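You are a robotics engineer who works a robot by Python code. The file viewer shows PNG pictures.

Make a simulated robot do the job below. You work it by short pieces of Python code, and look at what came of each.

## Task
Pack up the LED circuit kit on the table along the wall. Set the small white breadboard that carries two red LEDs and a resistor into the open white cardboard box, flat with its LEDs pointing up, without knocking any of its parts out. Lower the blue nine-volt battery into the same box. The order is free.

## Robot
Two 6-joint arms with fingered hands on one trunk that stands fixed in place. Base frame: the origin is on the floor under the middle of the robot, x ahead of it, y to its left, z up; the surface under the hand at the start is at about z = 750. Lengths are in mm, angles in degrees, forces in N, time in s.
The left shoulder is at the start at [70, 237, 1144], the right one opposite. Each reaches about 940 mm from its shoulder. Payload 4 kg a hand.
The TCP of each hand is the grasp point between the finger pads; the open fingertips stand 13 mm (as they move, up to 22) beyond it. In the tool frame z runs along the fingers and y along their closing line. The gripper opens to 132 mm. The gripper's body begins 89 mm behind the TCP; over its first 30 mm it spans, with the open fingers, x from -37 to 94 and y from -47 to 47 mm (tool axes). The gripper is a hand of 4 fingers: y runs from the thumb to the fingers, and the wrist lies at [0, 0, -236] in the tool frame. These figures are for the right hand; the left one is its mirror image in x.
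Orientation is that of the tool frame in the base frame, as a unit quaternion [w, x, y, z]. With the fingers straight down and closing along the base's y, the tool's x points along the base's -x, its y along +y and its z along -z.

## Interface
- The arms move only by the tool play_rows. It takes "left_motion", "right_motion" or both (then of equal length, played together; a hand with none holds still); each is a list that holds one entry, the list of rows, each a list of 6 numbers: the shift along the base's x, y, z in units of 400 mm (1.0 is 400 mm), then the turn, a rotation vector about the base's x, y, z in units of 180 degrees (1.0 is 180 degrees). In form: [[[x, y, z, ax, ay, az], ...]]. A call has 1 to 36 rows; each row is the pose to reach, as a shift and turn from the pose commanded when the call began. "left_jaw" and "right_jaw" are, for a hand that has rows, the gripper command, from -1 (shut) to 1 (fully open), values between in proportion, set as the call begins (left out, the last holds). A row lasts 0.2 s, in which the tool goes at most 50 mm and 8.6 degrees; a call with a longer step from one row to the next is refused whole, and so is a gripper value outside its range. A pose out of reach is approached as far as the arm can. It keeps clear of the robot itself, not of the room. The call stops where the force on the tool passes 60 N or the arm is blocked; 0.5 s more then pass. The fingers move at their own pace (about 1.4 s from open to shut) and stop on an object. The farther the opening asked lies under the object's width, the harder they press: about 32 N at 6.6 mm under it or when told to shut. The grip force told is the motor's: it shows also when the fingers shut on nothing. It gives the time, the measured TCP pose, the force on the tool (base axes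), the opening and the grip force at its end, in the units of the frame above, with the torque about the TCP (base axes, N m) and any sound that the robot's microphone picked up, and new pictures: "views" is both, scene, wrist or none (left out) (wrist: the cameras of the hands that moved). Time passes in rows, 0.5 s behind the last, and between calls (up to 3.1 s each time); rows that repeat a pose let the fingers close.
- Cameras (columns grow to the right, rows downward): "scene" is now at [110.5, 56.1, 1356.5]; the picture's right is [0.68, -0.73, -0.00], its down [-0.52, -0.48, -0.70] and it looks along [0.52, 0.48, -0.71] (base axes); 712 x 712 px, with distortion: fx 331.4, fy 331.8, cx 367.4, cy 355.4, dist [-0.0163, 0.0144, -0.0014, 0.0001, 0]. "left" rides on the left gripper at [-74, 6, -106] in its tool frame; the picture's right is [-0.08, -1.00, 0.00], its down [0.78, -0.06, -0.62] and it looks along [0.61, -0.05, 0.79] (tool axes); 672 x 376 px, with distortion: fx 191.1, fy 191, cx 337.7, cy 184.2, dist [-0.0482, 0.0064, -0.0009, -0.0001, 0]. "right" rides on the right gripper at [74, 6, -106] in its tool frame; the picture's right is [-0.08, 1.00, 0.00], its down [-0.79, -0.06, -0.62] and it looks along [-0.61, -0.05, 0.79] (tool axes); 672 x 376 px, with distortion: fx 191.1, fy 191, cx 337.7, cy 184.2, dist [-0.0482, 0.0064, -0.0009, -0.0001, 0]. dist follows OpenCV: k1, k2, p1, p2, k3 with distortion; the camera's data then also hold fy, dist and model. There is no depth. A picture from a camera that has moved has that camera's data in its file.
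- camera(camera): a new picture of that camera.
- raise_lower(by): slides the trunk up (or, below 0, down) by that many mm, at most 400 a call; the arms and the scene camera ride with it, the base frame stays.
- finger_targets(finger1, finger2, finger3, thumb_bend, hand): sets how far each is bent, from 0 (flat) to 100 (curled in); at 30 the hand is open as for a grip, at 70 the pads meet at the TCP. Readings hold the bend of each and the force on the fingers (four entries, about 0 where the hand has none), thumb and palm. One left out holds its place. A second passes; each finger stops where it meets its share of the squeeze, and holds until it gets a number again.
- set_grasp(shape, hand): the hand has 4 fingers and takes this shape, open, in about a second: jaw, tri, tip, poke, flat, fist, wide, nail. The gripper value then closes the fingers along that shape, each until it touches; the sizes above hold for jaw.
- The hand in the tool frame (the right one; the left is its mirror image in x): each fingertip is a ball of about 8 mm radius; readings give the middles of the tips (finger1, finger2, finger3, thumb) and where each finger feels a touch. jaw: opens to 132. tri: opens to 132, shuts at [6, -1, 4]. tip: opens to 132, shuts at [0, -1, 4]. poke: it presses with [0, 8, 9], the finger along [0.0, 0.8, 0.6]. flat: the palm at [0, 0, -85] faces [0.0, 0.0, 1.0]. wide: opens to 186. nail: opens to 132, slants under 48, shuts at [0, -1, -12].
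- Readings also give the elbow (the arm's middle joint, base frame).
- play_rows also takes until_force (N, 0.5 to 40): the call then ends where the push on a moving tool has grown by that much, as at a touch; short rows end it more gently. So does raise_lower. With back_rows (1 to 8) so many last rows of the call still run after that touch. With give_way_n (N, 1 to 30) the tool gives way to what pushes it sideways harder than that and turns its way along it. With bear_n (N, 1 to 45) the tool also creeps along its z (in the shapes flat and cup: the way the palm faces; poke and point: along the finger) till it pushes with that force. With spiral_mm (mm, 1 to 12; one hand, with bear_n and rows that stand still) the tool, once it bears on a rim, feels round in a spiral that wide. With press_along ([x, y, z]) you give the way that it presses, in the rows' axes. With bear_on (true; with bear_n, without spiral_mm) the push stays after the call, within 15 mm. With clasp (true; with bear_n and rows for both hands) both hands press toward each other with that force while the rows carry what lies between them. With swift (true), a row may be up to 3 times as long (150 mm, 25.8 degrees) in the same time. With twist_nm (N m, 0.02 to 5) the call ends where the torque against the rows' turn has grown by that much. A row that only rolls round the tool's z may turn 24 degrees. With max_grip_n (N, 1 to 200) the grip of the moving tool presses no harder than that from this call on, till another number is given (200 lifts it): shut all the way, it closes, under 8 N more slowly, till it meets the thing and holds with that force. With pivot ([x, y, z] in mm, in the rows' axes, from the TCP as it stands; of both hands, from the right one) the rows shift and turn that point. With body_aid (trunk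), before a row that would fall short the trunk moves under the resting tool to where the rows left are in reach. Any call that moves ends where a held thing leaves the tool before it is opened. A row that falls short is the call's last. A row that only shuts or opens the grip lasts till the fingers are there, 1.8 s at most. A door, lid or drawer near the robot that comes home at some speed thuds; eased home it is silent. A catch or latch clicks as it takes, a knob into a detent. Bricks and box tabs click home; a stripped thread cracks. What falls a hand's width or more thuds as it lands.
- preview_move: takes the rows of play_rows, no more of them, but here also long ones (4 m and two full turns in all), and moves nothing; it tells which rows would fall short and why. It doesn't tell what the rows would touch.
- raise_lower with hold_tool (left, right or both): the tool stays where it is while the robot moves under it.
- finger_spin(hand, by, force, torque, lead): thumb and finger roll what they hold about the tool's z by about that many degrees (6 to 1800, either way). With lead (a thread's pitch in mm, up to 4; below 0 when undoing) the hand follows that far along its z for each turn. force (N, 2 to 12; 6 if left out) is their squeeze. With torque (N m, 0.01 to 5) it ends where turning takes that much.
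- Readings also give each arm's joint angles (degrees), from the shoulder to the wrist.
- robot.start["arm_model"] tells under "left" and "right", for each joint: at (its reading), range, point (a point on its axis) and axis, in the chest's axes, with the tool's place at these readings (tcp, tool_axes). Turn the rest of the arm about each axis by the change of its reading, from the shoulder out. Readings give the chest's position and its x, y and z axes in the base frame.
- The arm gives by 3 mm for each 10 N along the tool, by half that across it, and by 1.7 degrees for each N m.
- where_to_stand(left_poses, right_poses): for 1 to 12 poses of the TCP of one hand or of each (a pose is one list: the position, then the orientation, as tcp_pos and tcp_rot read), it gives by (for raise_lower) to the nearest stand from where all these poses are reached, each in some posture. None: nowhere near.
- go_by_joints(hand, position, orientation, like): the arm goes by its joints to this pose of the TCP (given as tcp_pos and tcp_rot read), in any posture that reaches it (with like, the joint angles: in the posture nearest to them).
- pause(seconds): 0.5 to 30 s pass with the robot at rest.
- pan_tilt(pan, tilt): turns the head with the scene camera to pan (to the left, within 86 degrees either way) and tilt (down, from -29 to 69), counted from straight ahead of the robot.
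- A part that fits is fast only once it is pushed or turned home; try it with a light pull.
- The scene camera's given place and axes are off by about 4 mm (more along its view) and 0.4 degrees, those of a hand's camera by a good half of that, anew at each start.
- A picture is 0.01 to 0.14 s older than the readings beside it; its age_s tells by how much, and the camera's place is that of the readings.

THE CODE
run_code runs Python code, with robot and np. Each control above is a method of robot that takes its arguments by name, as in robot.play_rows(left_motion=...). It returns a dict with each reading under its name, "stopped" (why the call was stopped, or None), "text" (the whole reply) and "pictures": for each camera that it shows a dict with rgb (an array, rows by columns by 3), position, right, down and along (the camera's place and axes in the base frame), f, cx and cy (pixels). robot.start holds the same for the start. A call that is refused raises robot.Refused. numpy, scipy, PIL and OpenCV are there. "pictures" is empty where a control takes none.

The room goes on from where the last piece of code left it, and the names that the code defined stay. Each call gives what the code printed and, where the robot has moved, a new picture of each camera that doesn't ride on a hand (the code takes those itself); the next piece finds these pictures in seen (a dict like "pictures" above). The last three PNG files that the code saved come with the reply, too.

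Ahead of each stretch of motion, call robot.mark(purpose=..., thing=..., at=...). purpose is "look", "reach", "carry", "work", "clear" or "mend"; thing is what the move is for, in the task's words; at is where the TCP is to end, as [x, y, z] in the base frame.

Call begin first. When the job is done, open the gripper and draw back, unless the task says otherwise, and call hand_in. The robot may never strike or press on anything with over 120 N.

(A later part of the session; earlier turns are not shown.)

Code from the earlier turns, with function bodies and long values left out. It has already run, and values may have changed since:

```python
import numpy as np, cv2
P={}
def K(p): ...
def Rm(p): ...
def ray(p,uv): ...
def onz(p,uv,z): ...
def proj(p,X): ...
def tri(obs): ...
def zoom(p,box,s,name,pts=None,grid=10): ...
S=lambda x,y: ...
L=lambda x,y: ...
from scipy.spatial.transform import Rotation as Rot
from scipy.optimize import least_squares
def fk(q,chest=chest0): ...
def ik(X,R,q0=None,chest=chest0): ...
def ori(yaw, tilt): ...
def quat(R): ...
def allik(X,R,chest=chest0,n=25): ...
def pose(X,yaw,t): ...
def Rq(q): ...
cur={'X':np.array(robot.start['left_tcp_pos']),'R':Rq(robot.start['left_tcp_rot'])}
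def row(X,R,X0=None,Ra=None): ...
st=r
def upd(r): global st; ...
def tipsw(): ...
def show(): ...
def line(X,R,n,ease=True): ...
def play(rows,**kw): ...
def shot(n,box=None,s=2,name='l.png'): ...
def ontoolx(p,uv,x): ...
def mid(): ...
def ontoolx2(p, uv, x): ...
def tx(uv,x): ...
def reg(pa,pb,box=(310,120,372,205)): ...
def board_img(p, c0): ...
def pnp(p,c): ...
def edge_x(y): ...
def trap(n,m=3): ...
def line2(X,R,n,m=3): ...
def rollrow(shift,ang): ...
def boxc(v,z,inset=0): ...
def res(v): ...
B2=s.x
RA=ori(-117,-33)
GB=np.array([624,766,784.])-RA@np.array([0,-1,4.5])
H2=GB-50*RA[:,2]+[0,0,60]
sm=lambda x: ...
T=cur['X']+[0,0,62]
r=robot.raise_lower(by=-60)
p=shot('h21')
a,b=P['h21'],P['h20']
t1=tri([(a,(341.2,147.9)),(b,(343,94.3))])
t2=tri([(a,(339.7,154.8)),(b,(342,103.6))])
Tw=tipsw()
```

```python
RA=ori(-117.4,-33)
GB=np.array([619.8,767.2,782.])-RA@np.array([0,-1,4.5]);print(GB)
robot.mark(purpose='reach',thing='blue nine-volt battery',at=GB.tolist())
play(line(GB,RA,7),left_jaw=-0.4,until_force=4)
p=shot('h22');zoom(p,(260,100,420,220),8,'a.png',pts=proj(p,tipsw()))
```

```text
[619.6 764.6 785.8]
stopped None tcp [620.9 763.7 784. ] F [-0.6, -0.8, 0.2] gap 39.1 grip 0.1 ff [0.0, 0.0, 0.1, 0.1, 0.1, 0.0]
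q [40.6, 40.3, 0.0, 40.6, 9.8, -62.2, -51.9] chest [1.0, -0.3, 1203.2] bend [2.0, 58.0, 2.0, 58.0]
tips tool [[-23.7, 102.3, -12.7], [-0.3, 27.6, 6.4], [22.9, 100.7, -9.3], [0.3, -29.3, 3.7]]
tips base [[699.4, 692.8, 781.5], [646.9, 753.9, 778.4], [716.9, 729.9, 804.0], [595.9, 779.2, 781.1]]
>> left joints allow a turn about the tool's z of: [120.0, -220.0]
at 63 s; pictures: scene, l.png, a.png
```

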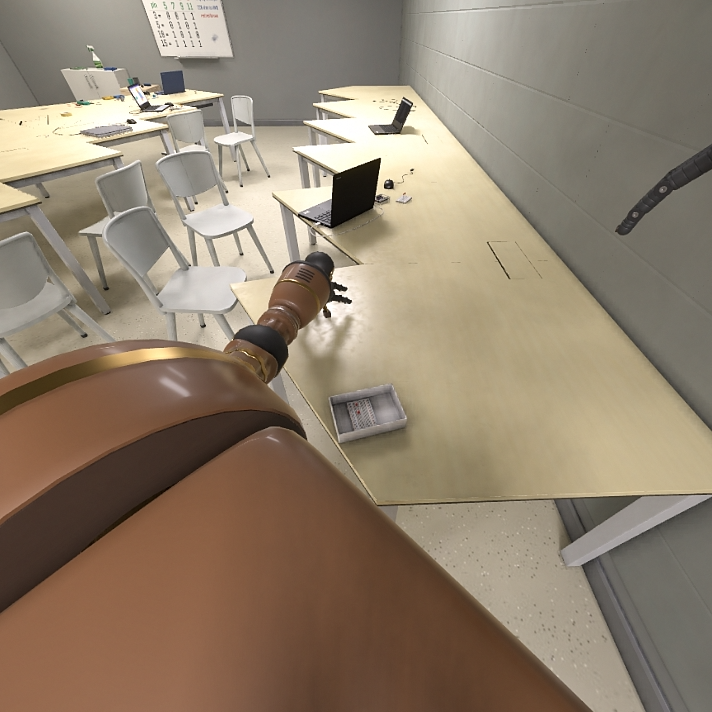

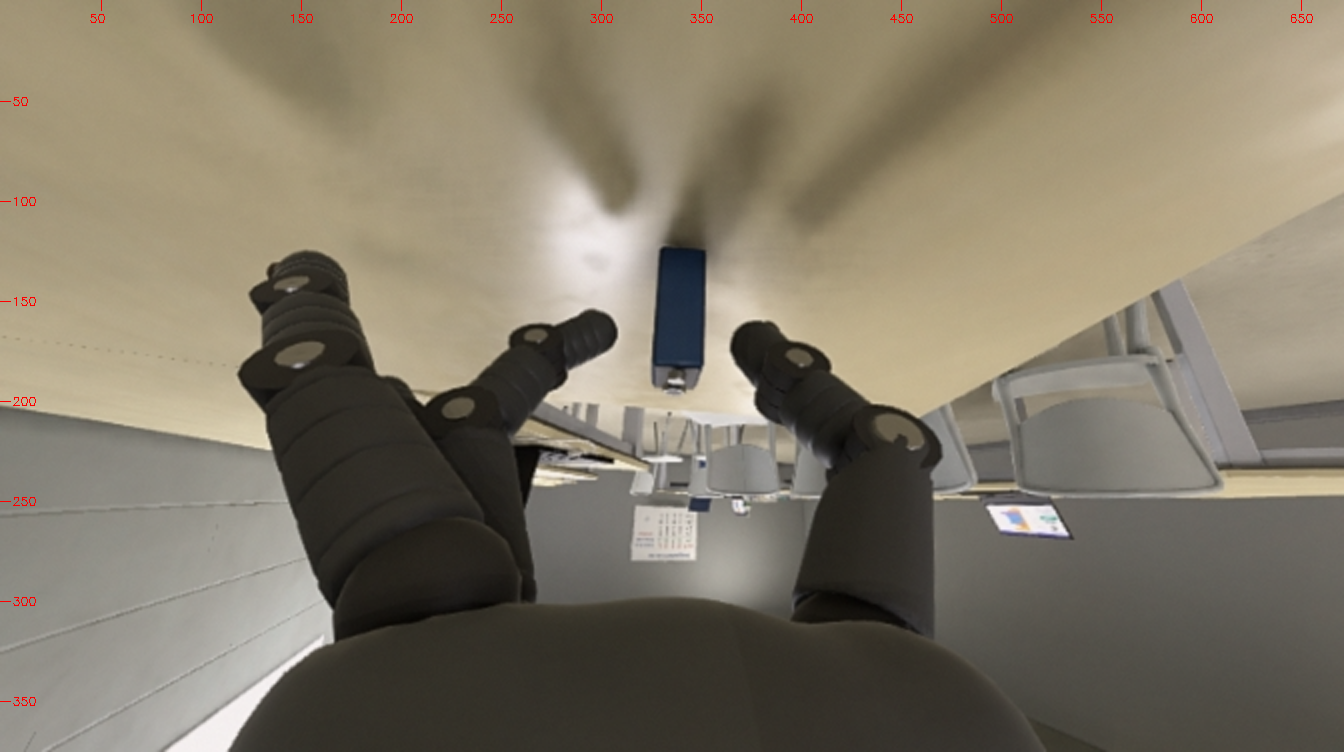

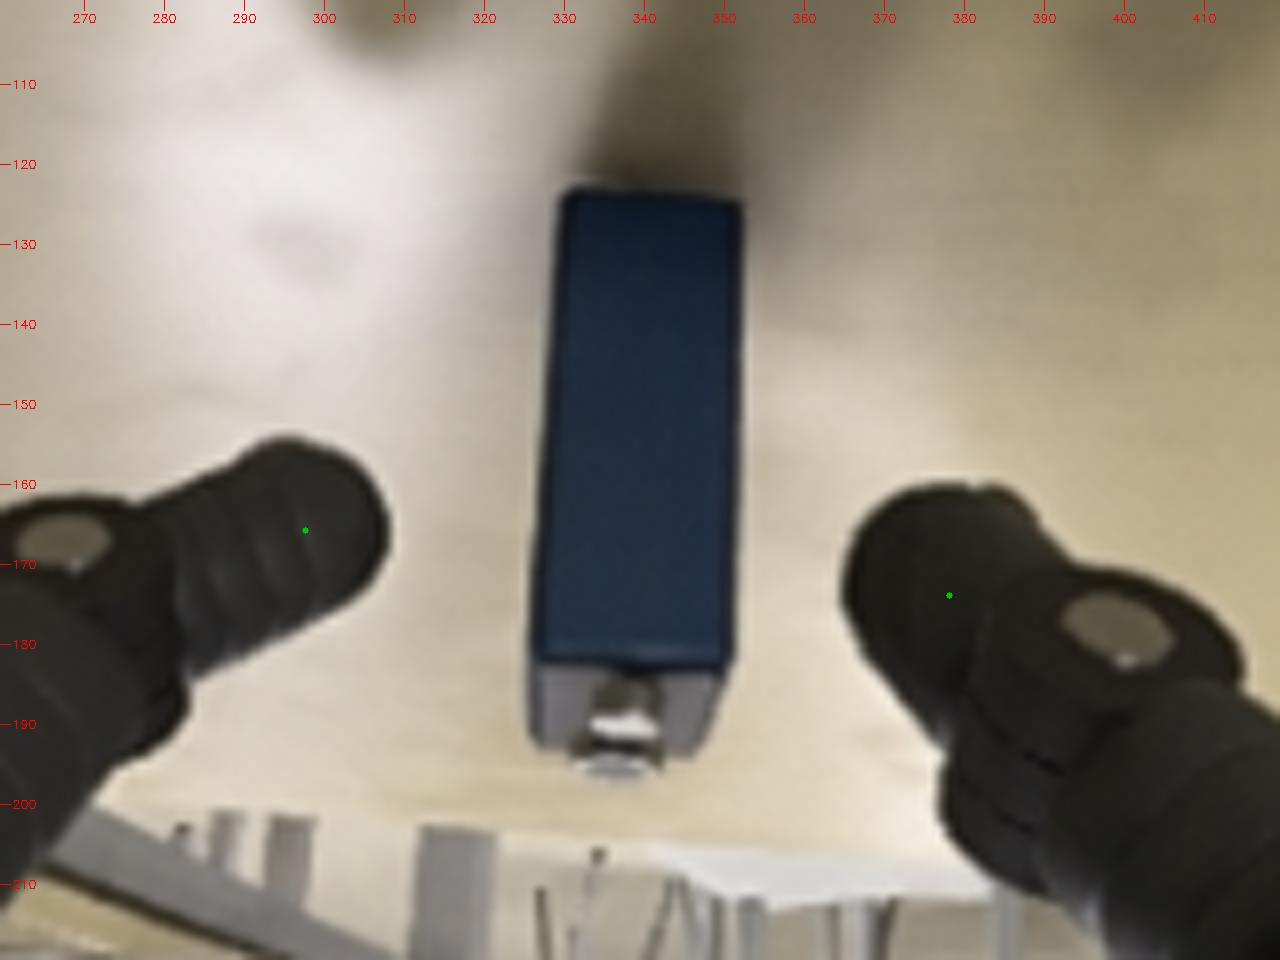

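```python
sh=-1.5*cur['R'][:,1]+[0,0,2]
rows=[[float(v) for v in np.r_[sh*k/400,0,0,0]] for k in (.7,1,1,1,1,1)]
play(rows,left_jaw=-1,max_grip_n=8);print(st.get('left_touch'))
p=shot('h23');zoom(p,(260,100,420,220),8,'a.png',pts=proj(p,tipsw()))
# free place in the box, from the picture taken on leaving it
p=P['h19']
Rt_,t_,Rw,tw=pnp(p,[(304.8,83.5),(370.8,88.7),(357.5,170.5),(306.3,166.6)]);print('board',tw,np.degrees(Rw[:2,2]),np.degrees(np.arctan2(Rw[1,0],Rw[0,0])))
def res(v):
    top=boxc(v,v[5]);bot=boxc(v,749.5)
    r1=(proj(p,top)[[2,3]]-[(209.3,64),(430,81.5)]).ravel()
    r2=(proj(p,bot)[[2,3]]-[(231.5,58),(416,73.5)]).ravel()
    u=np.array([np.cos(np.radians(v[2])),np.sin(np.radians(v[2])),0]);w=np.array([-u[1],u[0],0]);c=np.array([v[0],v[1],v[5]])
    r3=[(onz(p,(300,189.5),v[5])-c)@w-v[4]/2,(onz(p,(388,194),v[5])-c)@w-v[4]/2,(onz(p,(406,160),v[5])-c)@u+v[3]/2,(onz(p,(226,128),v[5])-c)@u-v[3]/2]
    return np.r_[r1,.5*r2,r3,(v[3]-155.7)*.5,(v[4]-106)*.5,(v[5]-785)*.5]
s=least_squares(res,B2);B3=s.x;print(B3,s.fun)
u=np.array([np.cos(np.radians(B3[2])),np.sin(np.radians(B3[2])),0]);w=np.array([-u[1],u[0],0]);c=np.array([B3[0],B3[1],0])
print('board centre in box',(tw-c)@u,(tw-c)@w,'inner floor edge',(onz(p,(239,100),754.3)-c)@u,'inner rim',(onz(p,(220.5,100),785)-c)@u)
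```

```text
stopped None tcp [616.9 765.  785.4] F [0.2, 0.2, -0.2] gap 13.6 grip 8.6 ff [0.0, 6.6, 0.0, 0.0, 6.5, 0.0]
q [40.1, 40.7, 0.0, 41.3, 10.3, -62.6, -51.9] chest [1.0, -0.2, 1203.2] bend [7.0, 67.0, 10.0, 65.0]
tips tool [[-22.8, 97.5, -8.2], [0.5, 13.1, 5.3], [22.8, 93.5, -3.9], [0.3, -16.9, 3.5]]
tips base [[692.6, 699.2, 779.7], [630.0, 761.9, 781.2], [707.8, 737.1, 800.8], [602.9, 774.7, 782.7]]
>> left joints allow a turn about the tool's z of: [120.0, -220.0]
[None, [0.1, 7.1, 5.7], None, [0.1, -9.4, 2.6]]
board [425.9 375.  762.6] [ 0.1 -1.2] -121.70040503636612
[436.2 368.8 -31.5 155.5 107.4 785.2] [-0.4  0.2  0.8  0.1  0.2  0.5 -0.6  0.1  0.6 -0.2 -0.8  0.4 -0.1  0.7
  0.1]
board centre in box -12.005348136904502 0.004133887026667412 inner floor edge 76.84420347385593 inner rim 76.43564096033722
at 64 s; pictures: scene, l.png, a.png
```

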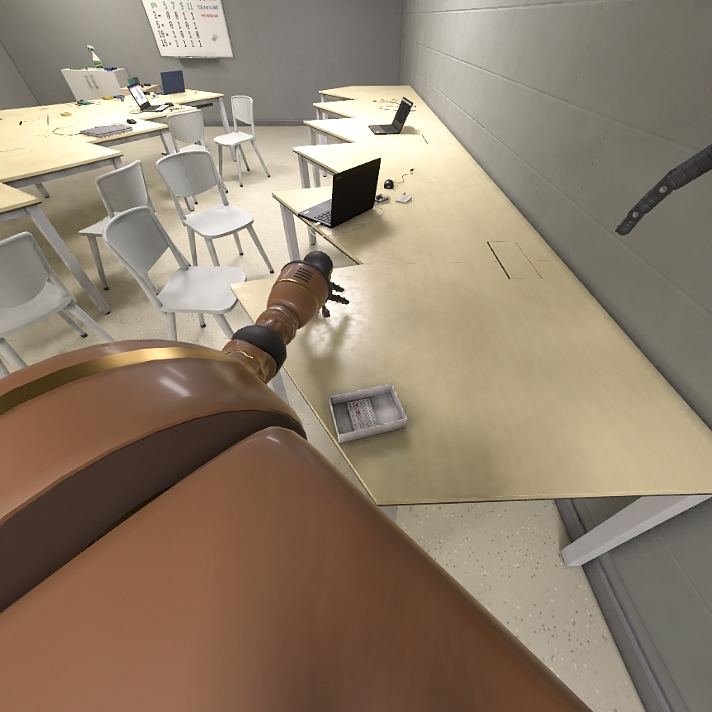

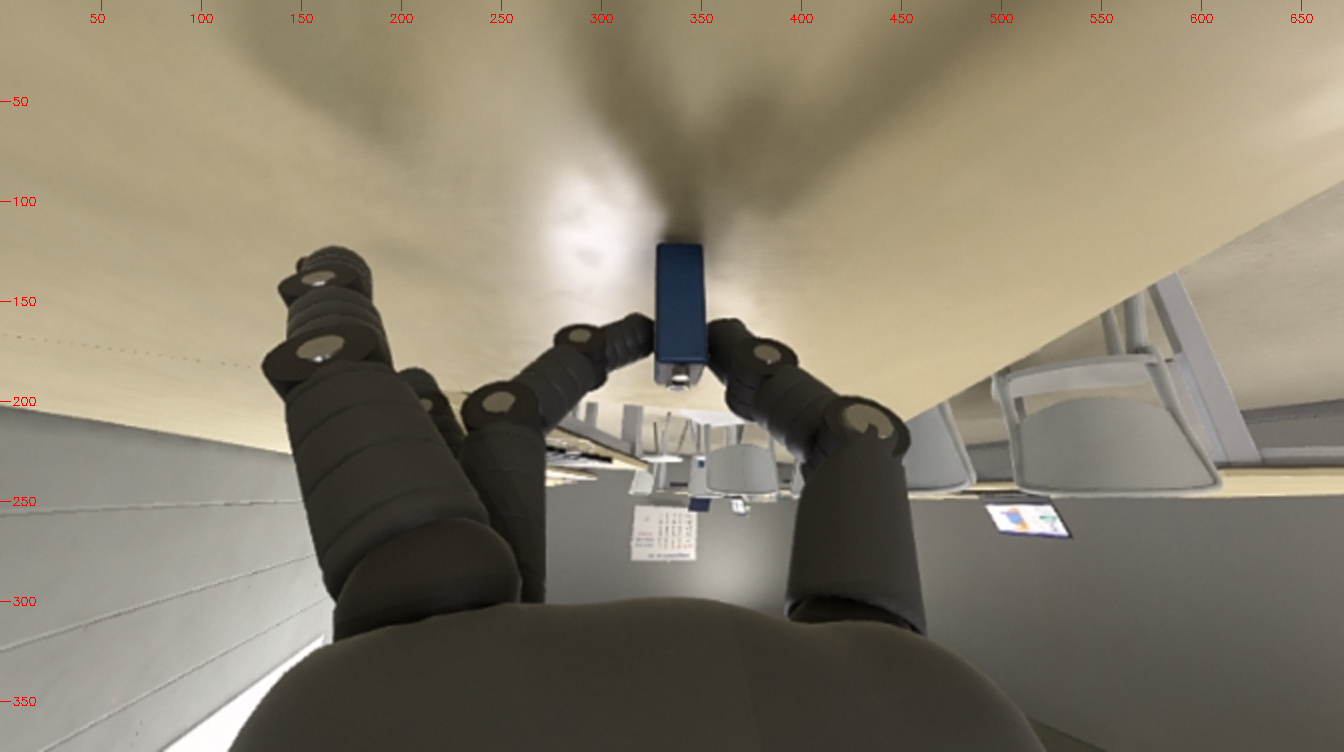

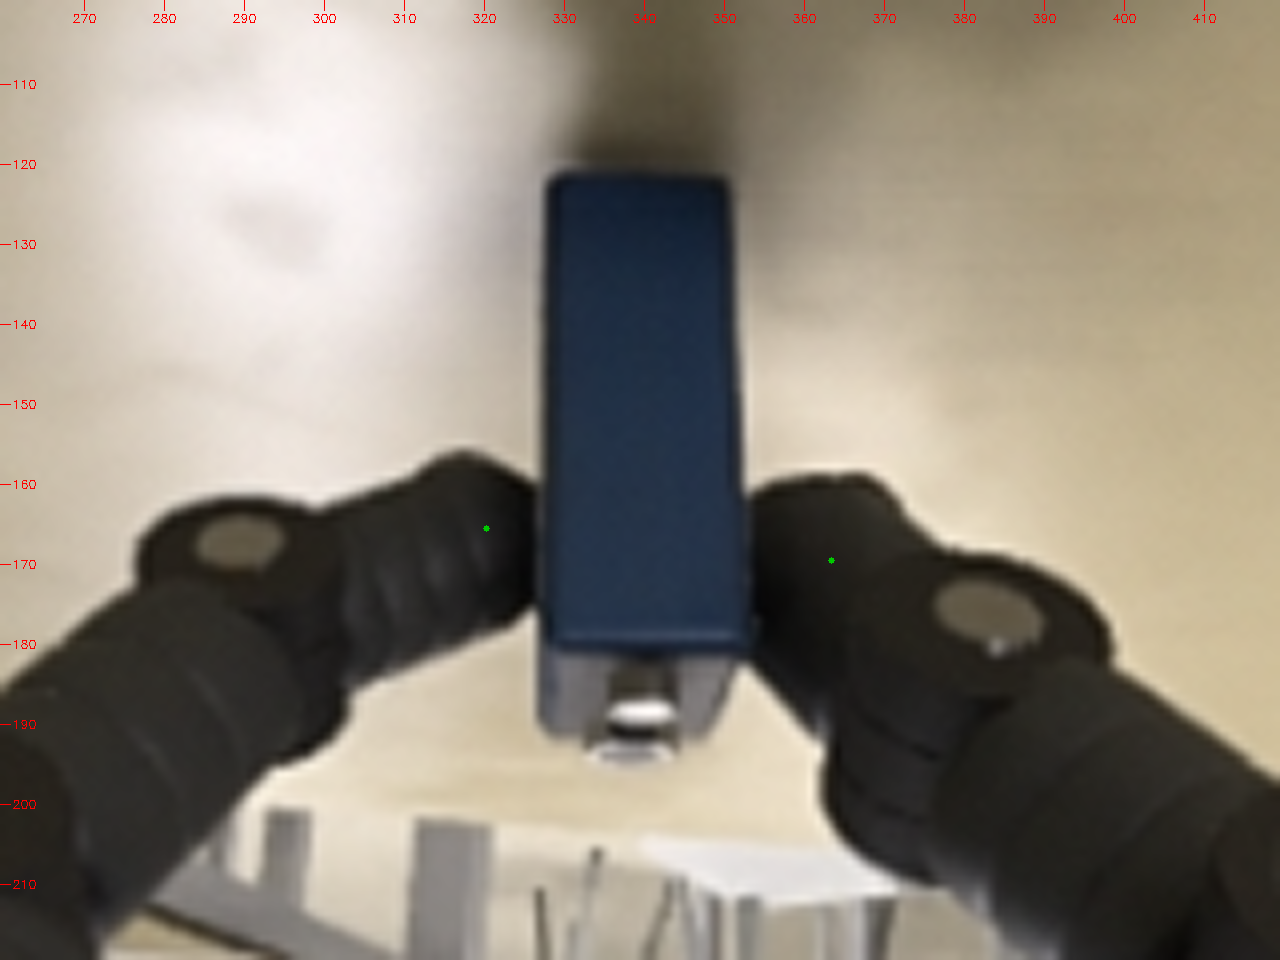

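```python
RP=Rot.from_euler('z',-4.1,degrees=True).as_matrix()@cur['R']
pin=np.array([0.3,-1.6,4.4])
ctr=np.array([434.8,369.7,0])+33*u
TP=ctr-RP@pin;TP[2]=838;print(TP)
n=20;rv=Rot.from_matrix(RP@cur['R'].T).as_rotvec();d=TP-cur['X']
rows=[]
for i in range(1,n+1):
    a_=sm((i-2)/(n-2.));z=d[2]*sm(i/8.)
    rows.append([float(v) for v in np.r_[d[:2]*a_/400,z/400,rv*a_/np.pi]])
ch=np.array(st['chest position']);q=np.array(st['left_joint angles'])
for r_ in rows[1::3]:
    X=cur['X']+400*np.array(r_[:3]);q,e=ik(X,Rot.from_rotvec(np.pi*np.array(r_[3:])).as_matrix()@cur['R'],q,ch);print(X,q,round(e,1))
last=list(rows[-1]);last[2]-=50/400
pv=robot.preview_move(left_motion=[rows+[last]])['text'];print(pv)
assert pv.startswith('every row')
robot.mark(purpose='carry',thing='blue nine-volt battery',at=[float(TP[0]),float(TP[1]),790.])
play(rows);print(st.get('left_touch'))
p=shot('h24');zoom(p,(230,60,470,220),5,'a.png',pts=proj(p,boxc(B3,B3[5])))
```

```text
[462.9 349.4 838. ]
[616.9 765.  793.6] [ 39.5  41.2   0.   43.1  10.8 -63.9 -51.7] 0.0
[605.5 734.2 821.4] [ 31.4  43.5   0.   59.7  14.2 -73.5 -46.6] 0.0
[577.  657.2 838. ] [ 19.1  45.4   0.   82.7  16.9 -84.9 -36. ] 0.0
[539.9 557.2 838. ] [ 10.   41.6   0.  102.6  13.2 -95.7 -27.5] 0.0
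[502.8 457.1 838. ] [   5.6   28.5    0.   117.2    0.  -106.3  -29.1] 0.0
[474.3 380.2 838. ] [   3.    10.4    0.   125.1  -18.8 -109.8  -39.5] 0.0
[462.9 349.4 838. ] [   1.5    1.1    0.   127.5  -28.1 -108.4  -45.3] 0.0
every row is in reach
left fingertips at the last pose, as now bent (base frame): [[535.0, 278.0, 784.0], [477.0, 345.0, 785.0], [553.0, 315.0, 806.0], [451.0, 359.0, 787.0]]
stopped None tcp [461.2 347.5 840.7] F [-0.6, -0.9, -1.3] gap 12.6 grip 8.2 ff [0.0, 6.5, 0.0, 0.0, 6.5, 0.0]
q [1.7, 0.1, 0.0, 127.9, -29.4, -108.5, -46.2] chest [0.8, -0.2, 1203.2] bend [19.0, 67.0, 27.0, 65.0]
tips tool [[-23.3, 85.5, 1.1], [-0.8, 12.2, 6.3], [23.4, 76.9, 3.0], [0.3, -16.9, 3.5]]
tips base [[524.3, 286.9, 826.7], [473.0, 343.5, 834.9], [538.0, 325.6, 850.6], [447.9, 358.1, 838.0]]
>> left joints allow a turn about the tool's z of: [120.0, -210.0]
[None, [0.2, 7.4, 4.8], None, [0.3, -10.0, 3.2]]
at 69 s; pictures: scene, l.png, a.png
```

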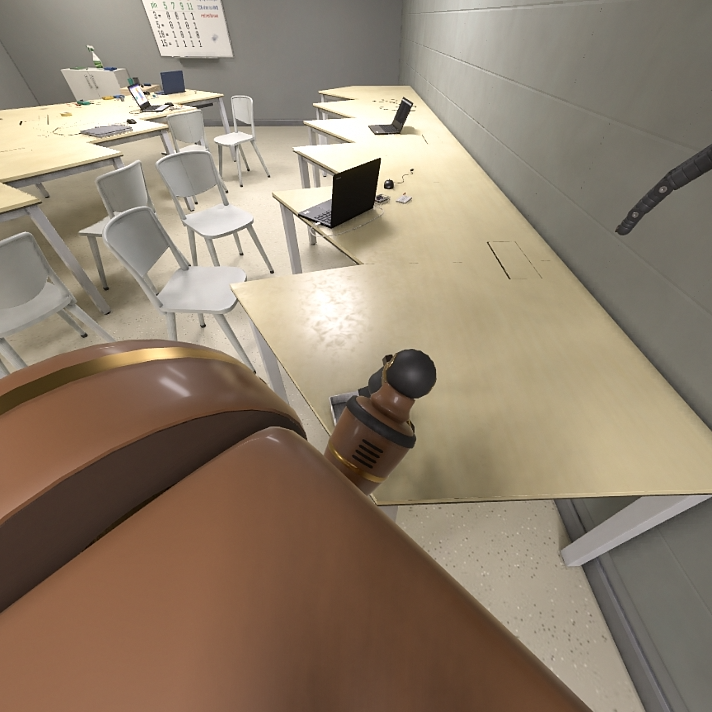

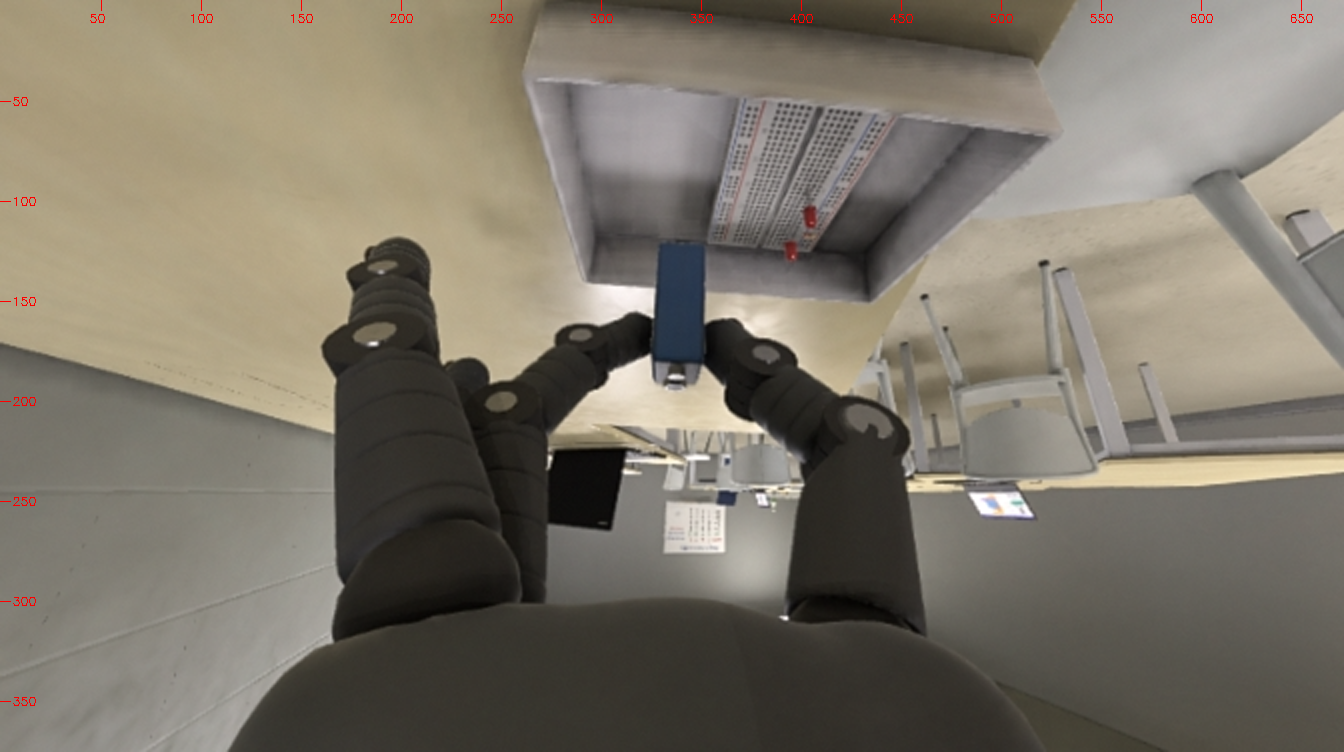

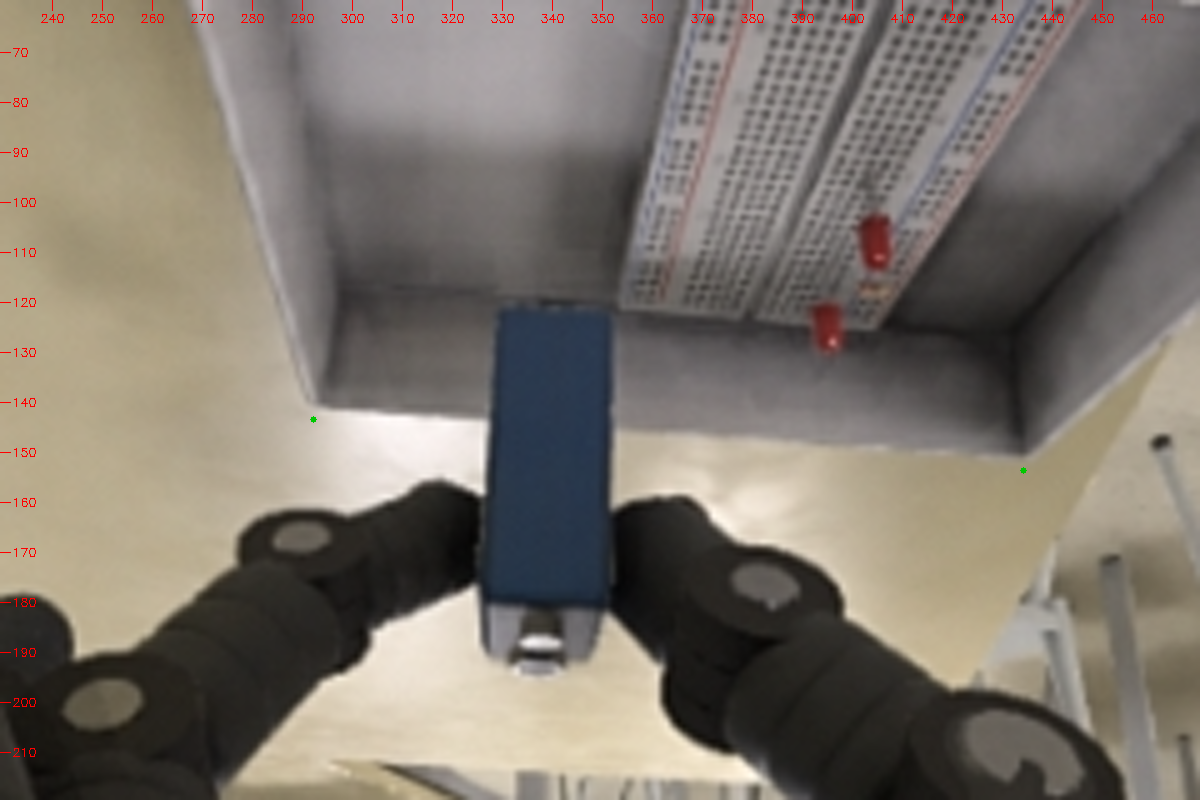

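```python
sh=2.0*u+2.5*w
zs=[837,832,826,820,814,808,802,797,794,792,790.5,789.5,788.5,787.5,786.5,785.5,784.5]
rows=[[float(v) for v in np.r_[sh[:2]*min(1,(i+1)/3)/400,(z-cur['X'][2])/400,0,0,0]] for i,z in enumerate(zs)]
robot.mark(purpose='carry',thing='blue nine-volt battery',at=[float(cur['X'][0]+sh[0]),float(cur['X'][1]+sh[1]),790.])
play(rows,until_force=2.0);print(st.get('left_touch'))
p=shot('h25');zoom(p,(230,80,470,240),5,'a.png')
```

```text
stopped stopped in row 14 (left hand): the force on the tool changed by as much as was asked; the commanded pose now lies on the row's line, as far along as the tool got tcp [466.8 350.1 790. ] F [-0.5, -1.0, -0.3] gap 12.7 grip 8.3 ff [0.1, 6.6, 0.1, 0.1, 6.8, 0.1]
q [-1.8, 0.7, 0.0, 121.9, -27.7, -100.3, -41.2] chest [-1.8, -0.3, 1202.7] bend [19.0, 67.0, 27.0, 65.0]
tips tool [[-23.3, 85.5, 1.1], [-0.8, 12.2, 6.3], [23.4, 76.9, 3.0], [0.3, -16.9, 3.5]]
tips base [[530.0, 289.6, 776.1], [478.6, 346.1, 784.2], [543.6, 328.4, 800.0], [453.5, 360.7, 787.3]]
>> left joints allow a turn about the tool's z of: [130.0, -210.0]
>> stopped in row 14 (left hand): the force on the tool changed by as much as was asked; the commanded pose now lies on the row's line, as far along as the tool got
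[None, [0.4, 7.8, 5.3], None, [0.3, -8.3, 3.7]]
at 72 s; pictures: scene, l.png, a.png
```

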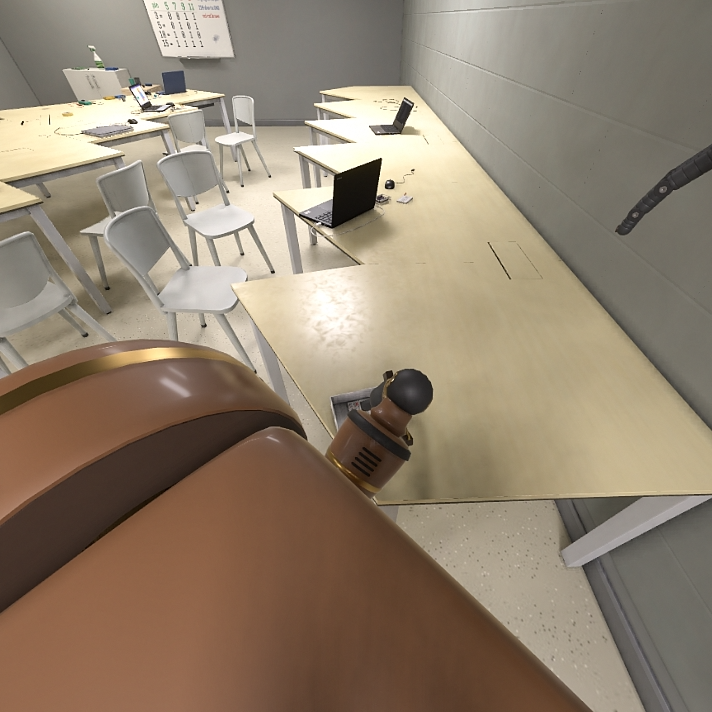

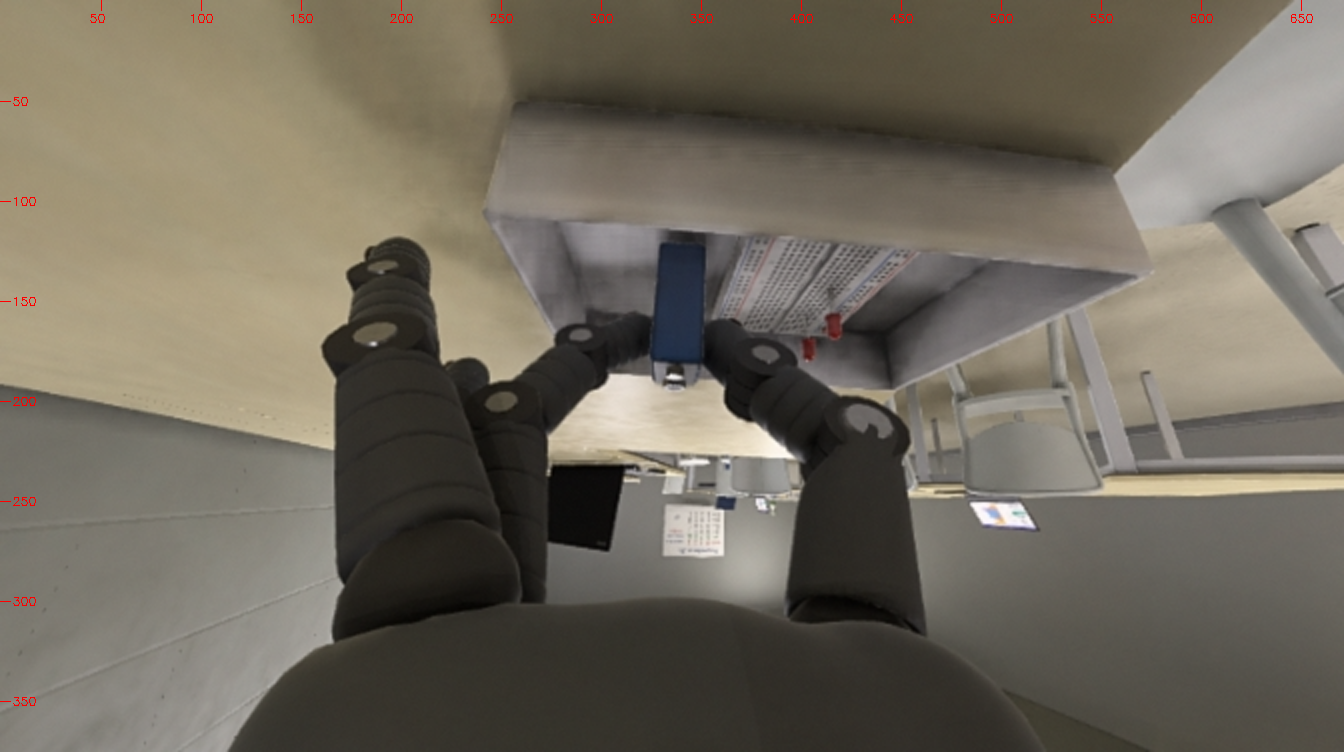

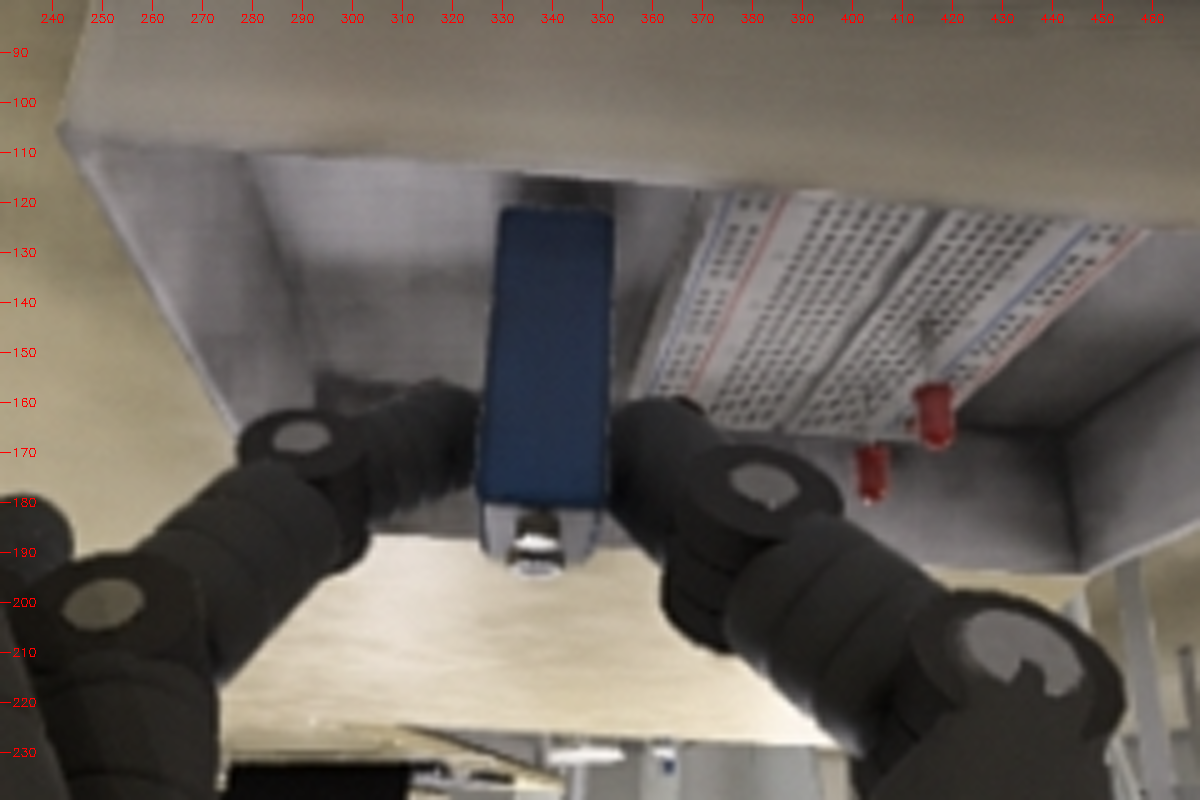

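```python
robot.mark(purpose='clear',thing='blue nine-volt battery',at=[float(cur['X'][0]),float(cur['X'][1]),880.])
play([[0,0,0,0,0,0]]*2,left_jaw=-0.53);print(st.get('left_touch'))
p=shot('h26');zoom(p,(230,80,470,240),5,'a.png')
ch=np.array(st['chest position']);q=np.array(st['left_joint angles'])
for X in ([467,350,840],[467,350,880],[467,350,900],[490,380,900]):
    print(X,ik(np.array(X,float),cur['R'],q,ch))
```

```text
stopped None tcp [466.2 350.6 789.4] F [0.1, -1.4, 0.7] gap 32.7 grip 0.1 ff [0.0, 0.0, 0.0, 0.0, 0.0, 0.0]
q [-2.1, 0.7, 0.0, 122.0, -27.6, -100.2, -41.1] chest [2.3, 0.2, 1203.0] bend [4.0, 61.0, 2.0, 60.0]
tips tool [[-22.8, 98.9, -8.6], [0.9, 23.5, 4.9], [23.0, 100.9, -11.0], [0.4, -24.8, 2.9]]
tips base [[538.3, 278.8, 783.8], [488.0, 341.3, 785.7], [559.4, 309.4, 810.8], [446.0, 365.1, 787.3]]
>> left joints allow a turn about the tool's z of: [130.0, -210.0]
None
[467, 350, 840] (array([   2.1,    0.9,    0. ,  127.1,  -28.6, -108.5,  -45.6]), np.float64(2.0984163457777993e-12))
[467, 350, 880] (array([   6.5,    1. ,    0. ,  130.2,  -30. , -115. ,  -49.5]), np.float64(0.10071507376640149))
[467, 350, 900] (array([   7.8,   -1.7,    0. ,  131.4,  -34.2, -115. ,  -53. ]), np.float64(9.300927722145742))
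[490, 380, 900] (array([   9.9,    8.2,    0. ,  126.9,  -23.4, -115. ,  -45.8]), np.float64(14.799483478410398))
at 75 s; pictures: scene, l.png, a.png
```

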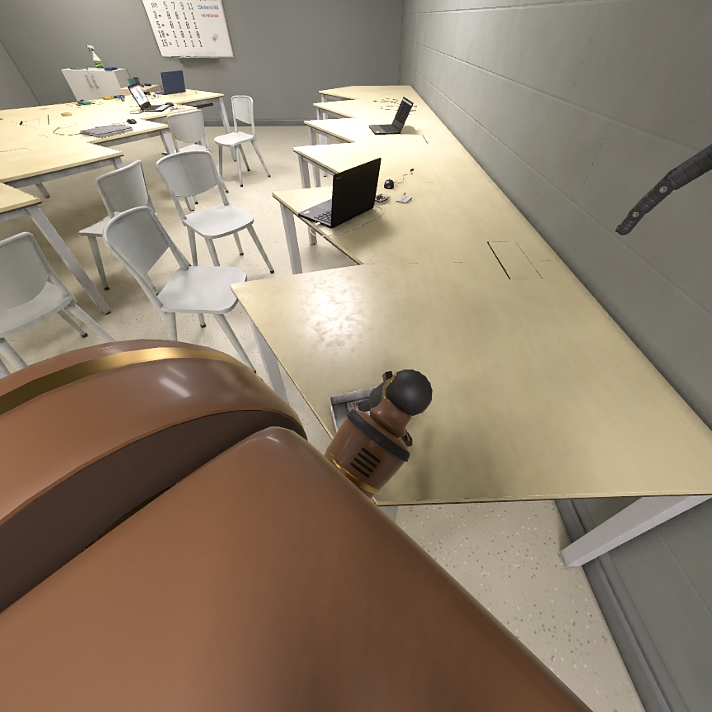

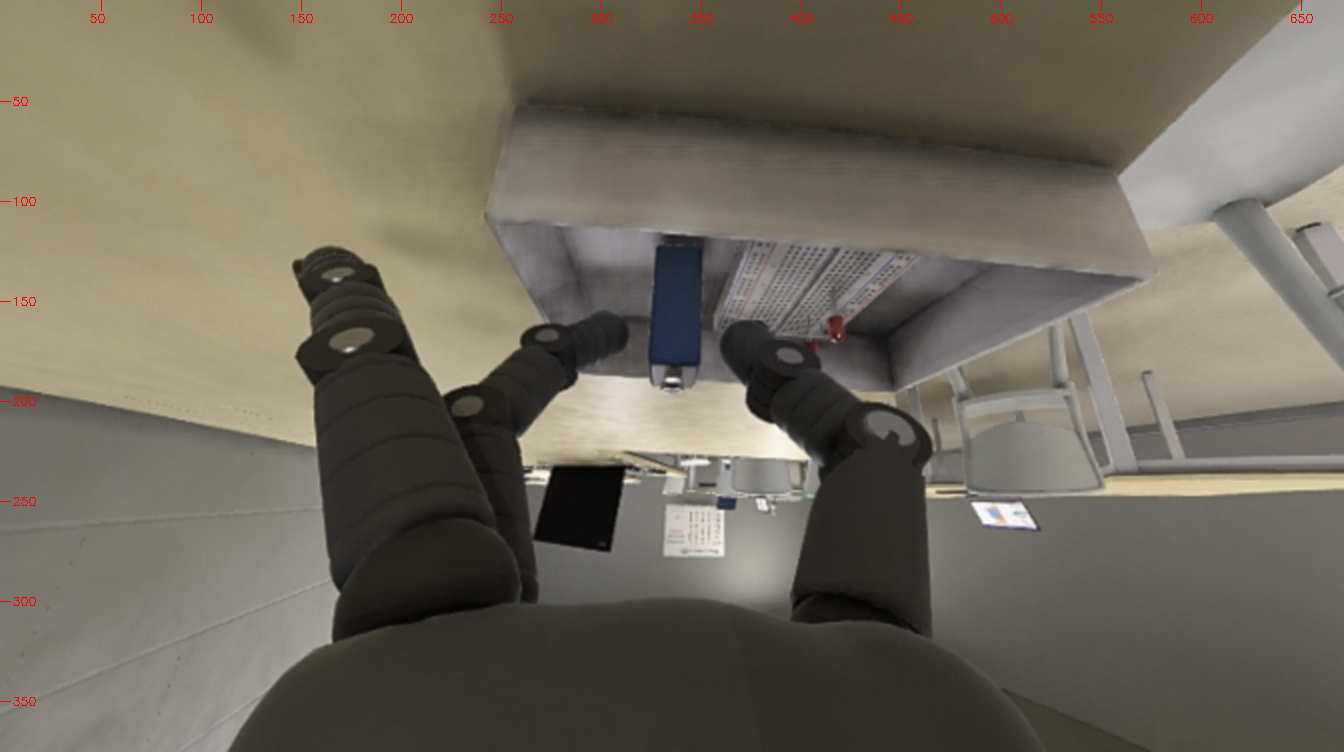

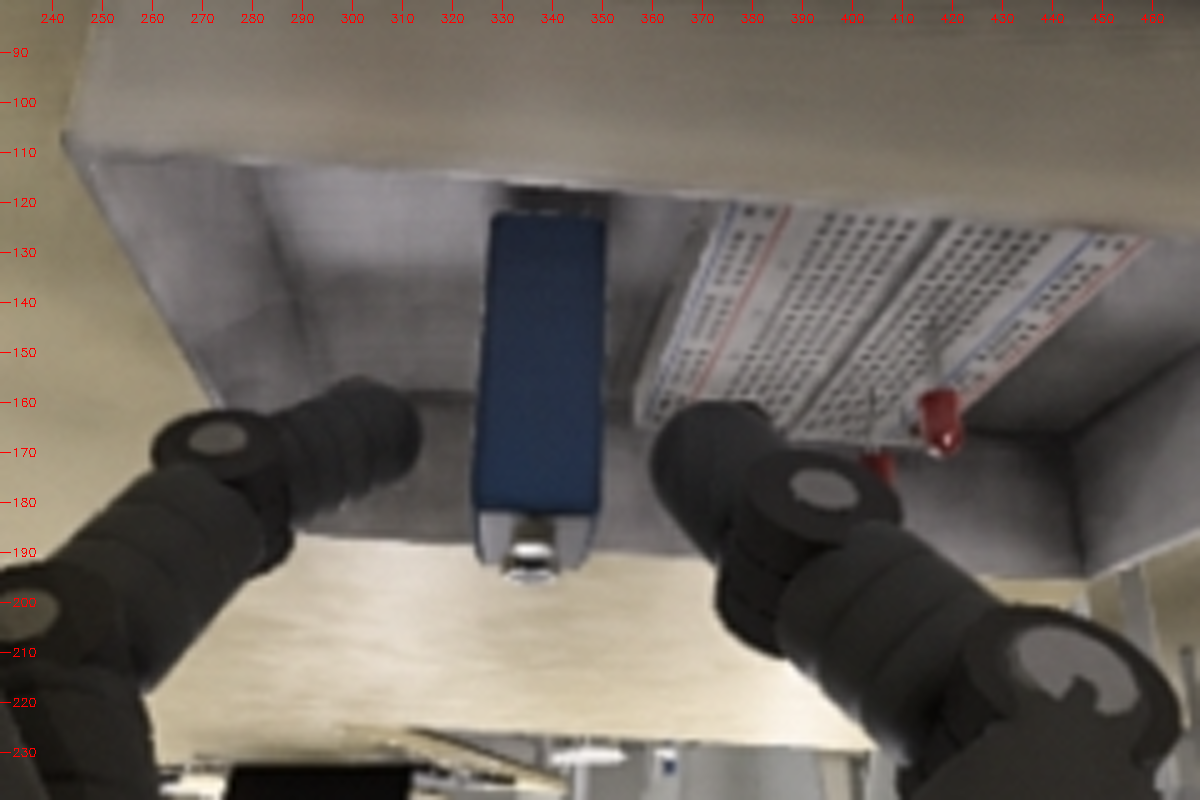

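```python
robot.mark(purpose='clear',thing='blue nine-volt battery',at=[466.,350.,928.])
play(line(cur['X']+[1.5,0,42],cur['R'],5))
play(line(cur['X']+[0,0,36],cur['R'],4),left_jaw=1)
p=shot('h27');zoom(p,(255,0,505,150),5,'a.png')
r=robot.raise_lower(by=60);upd(r);show()
p=shot('h28')
```

```text
stopped None tcp [468.4 350.2 830.7] F [0.5, 0.6, 0.6] gap 32.7 grip 0.0 ff [0.0, 0.0, 0.0, 0.0, 0.0, 0.1]
q [1.8, 1.2, 0.0, 125.8, -28.1, -107.1, -44.6] chest [0.1, 0.4, 1203.5] bend [4.0, 61.0, 2.0, 60.0]
tips tool [[-22.8, 98.9, -8.6], [0.9, 23.5, 4.9], [23.0, 100.9, -11.0], [0.4, -24.8, 2.9]]
tips base [[540.5, 278.4, 825.1], [490.2, 340.9, 827.0], [561.6, 309.0, 852.1], [448.2, 364.7, 828.6]]
>> left joints allow a turn about the tool's z of: [120.0, -210.0]
stopped None tcp [470.1 349.2 867.4] F [0.6, 0.7, 0.5] gap 131.7 grip 0.0 ff [0.0, 0.0, 0.0, 0.0, 0.0, 0.0]
q [5.6, 1.0, 0.0, 128.6, -29.3, -112.7, -48.1] chest [0.5, 0.2, 1203.5] bend [4.0, 30.0, 2.0, 31.0]
tips tool [[-22.8, 98.9, -8.6], [0.0, 73.5, 5.9], [23.0, 100.9, -11.0], [0.0, -74.5, 4.3]]
tips base [[542.2, 277.4, 861.8], [534.5, 313.7, 862.2], [563.3, 308.0, 888.8], [407.7, 390.0, 864.1]]
>> left joints allow a turn about the tool's z of: [120.0, -220.0]
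stopped None tcp [469.4 350.7 925.8] F [0.4, -0.8, 0.3] gap 131.7 grip 0.0 ff [0.1, 0.1, 0.0, 0.0, 0.1, 0.1]
q [5.5, 1.1, 0.0, 128.7, -29.3, -112.8, -48.1] chest [0.6, -0.2, 1262.8] bend [4.0, 30.0, 2.0, 30.0]
tips tool [[-22.8, 98.9, -8.6], [0.0, 73.5, 5.9], [23.0, 100.9, -11.0], [0.0, -74.4, 4.6]]
tips base [[541.5, 278.9, 920.2], [533.8, 315.2, 920.6], [562.6, 309.5, 947.2], [407.2, 391.6, 922.2]]
at 79 s; pictures: scene, a.png, l.png
```

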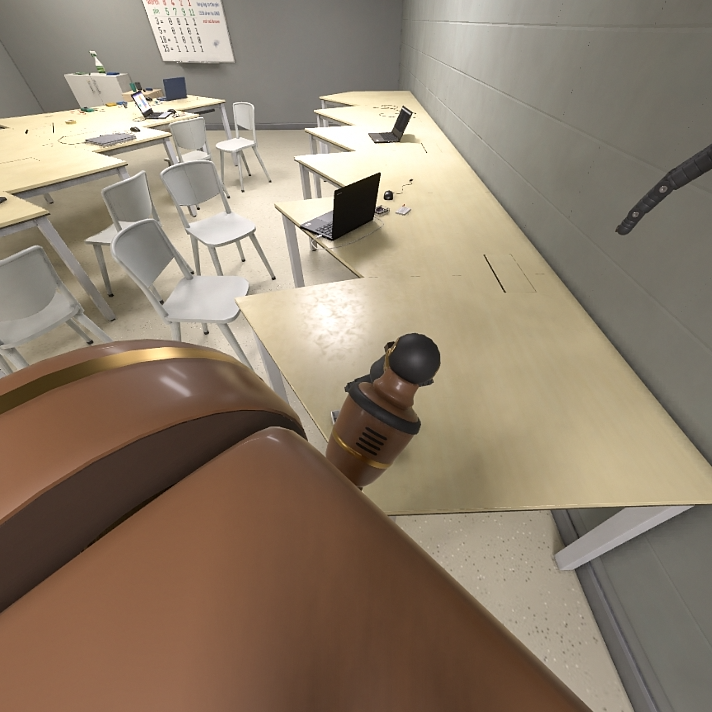

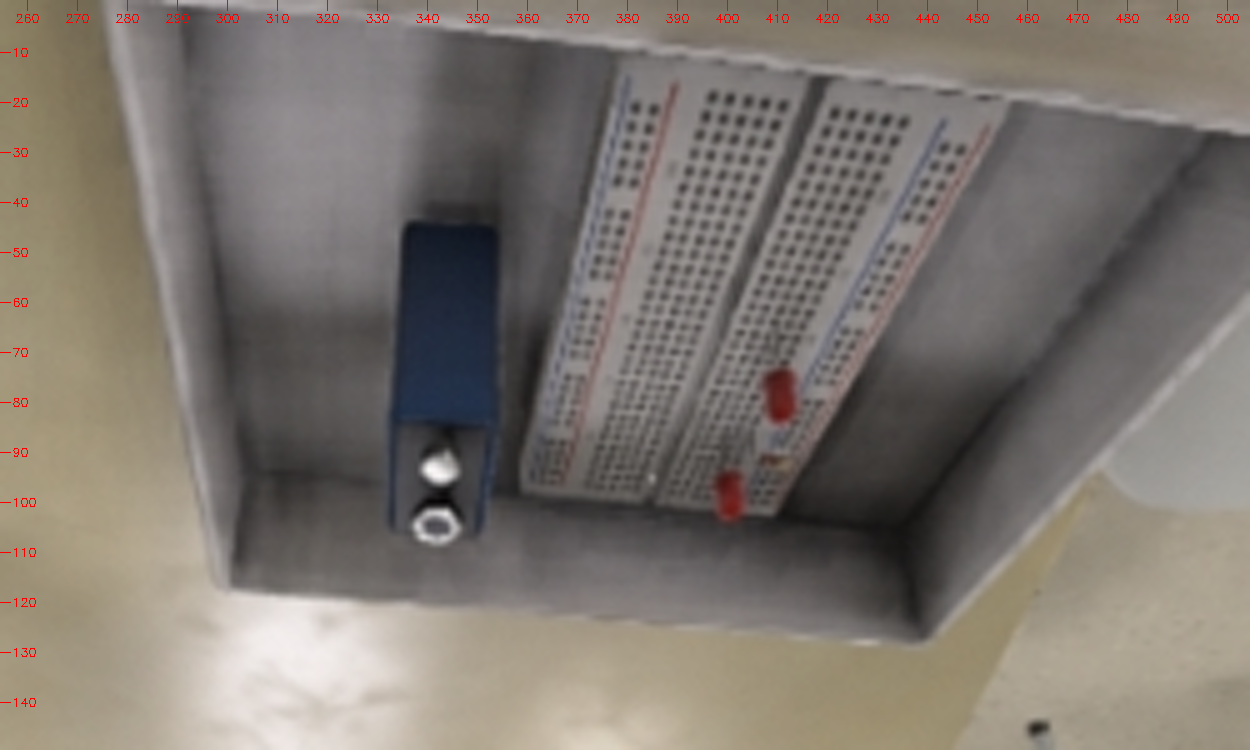

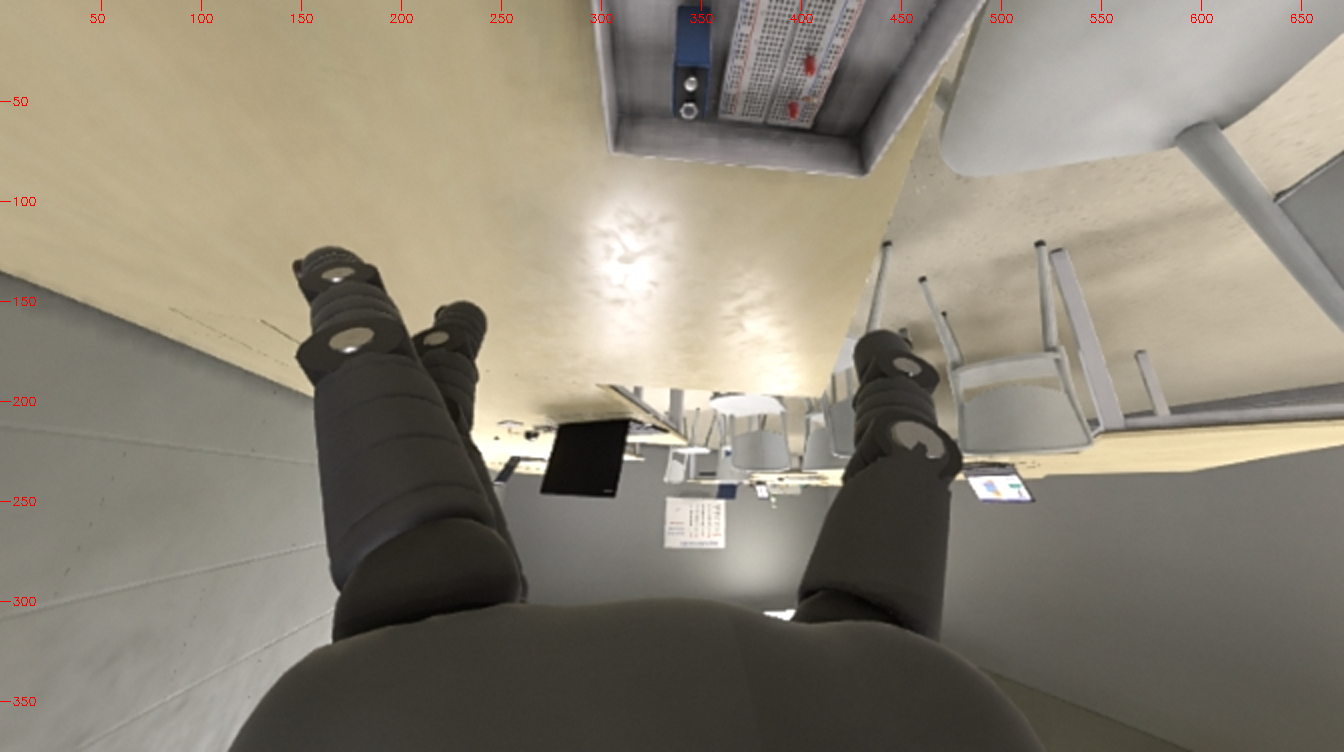

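Request:
hand_in()

```text
Handed in.
```

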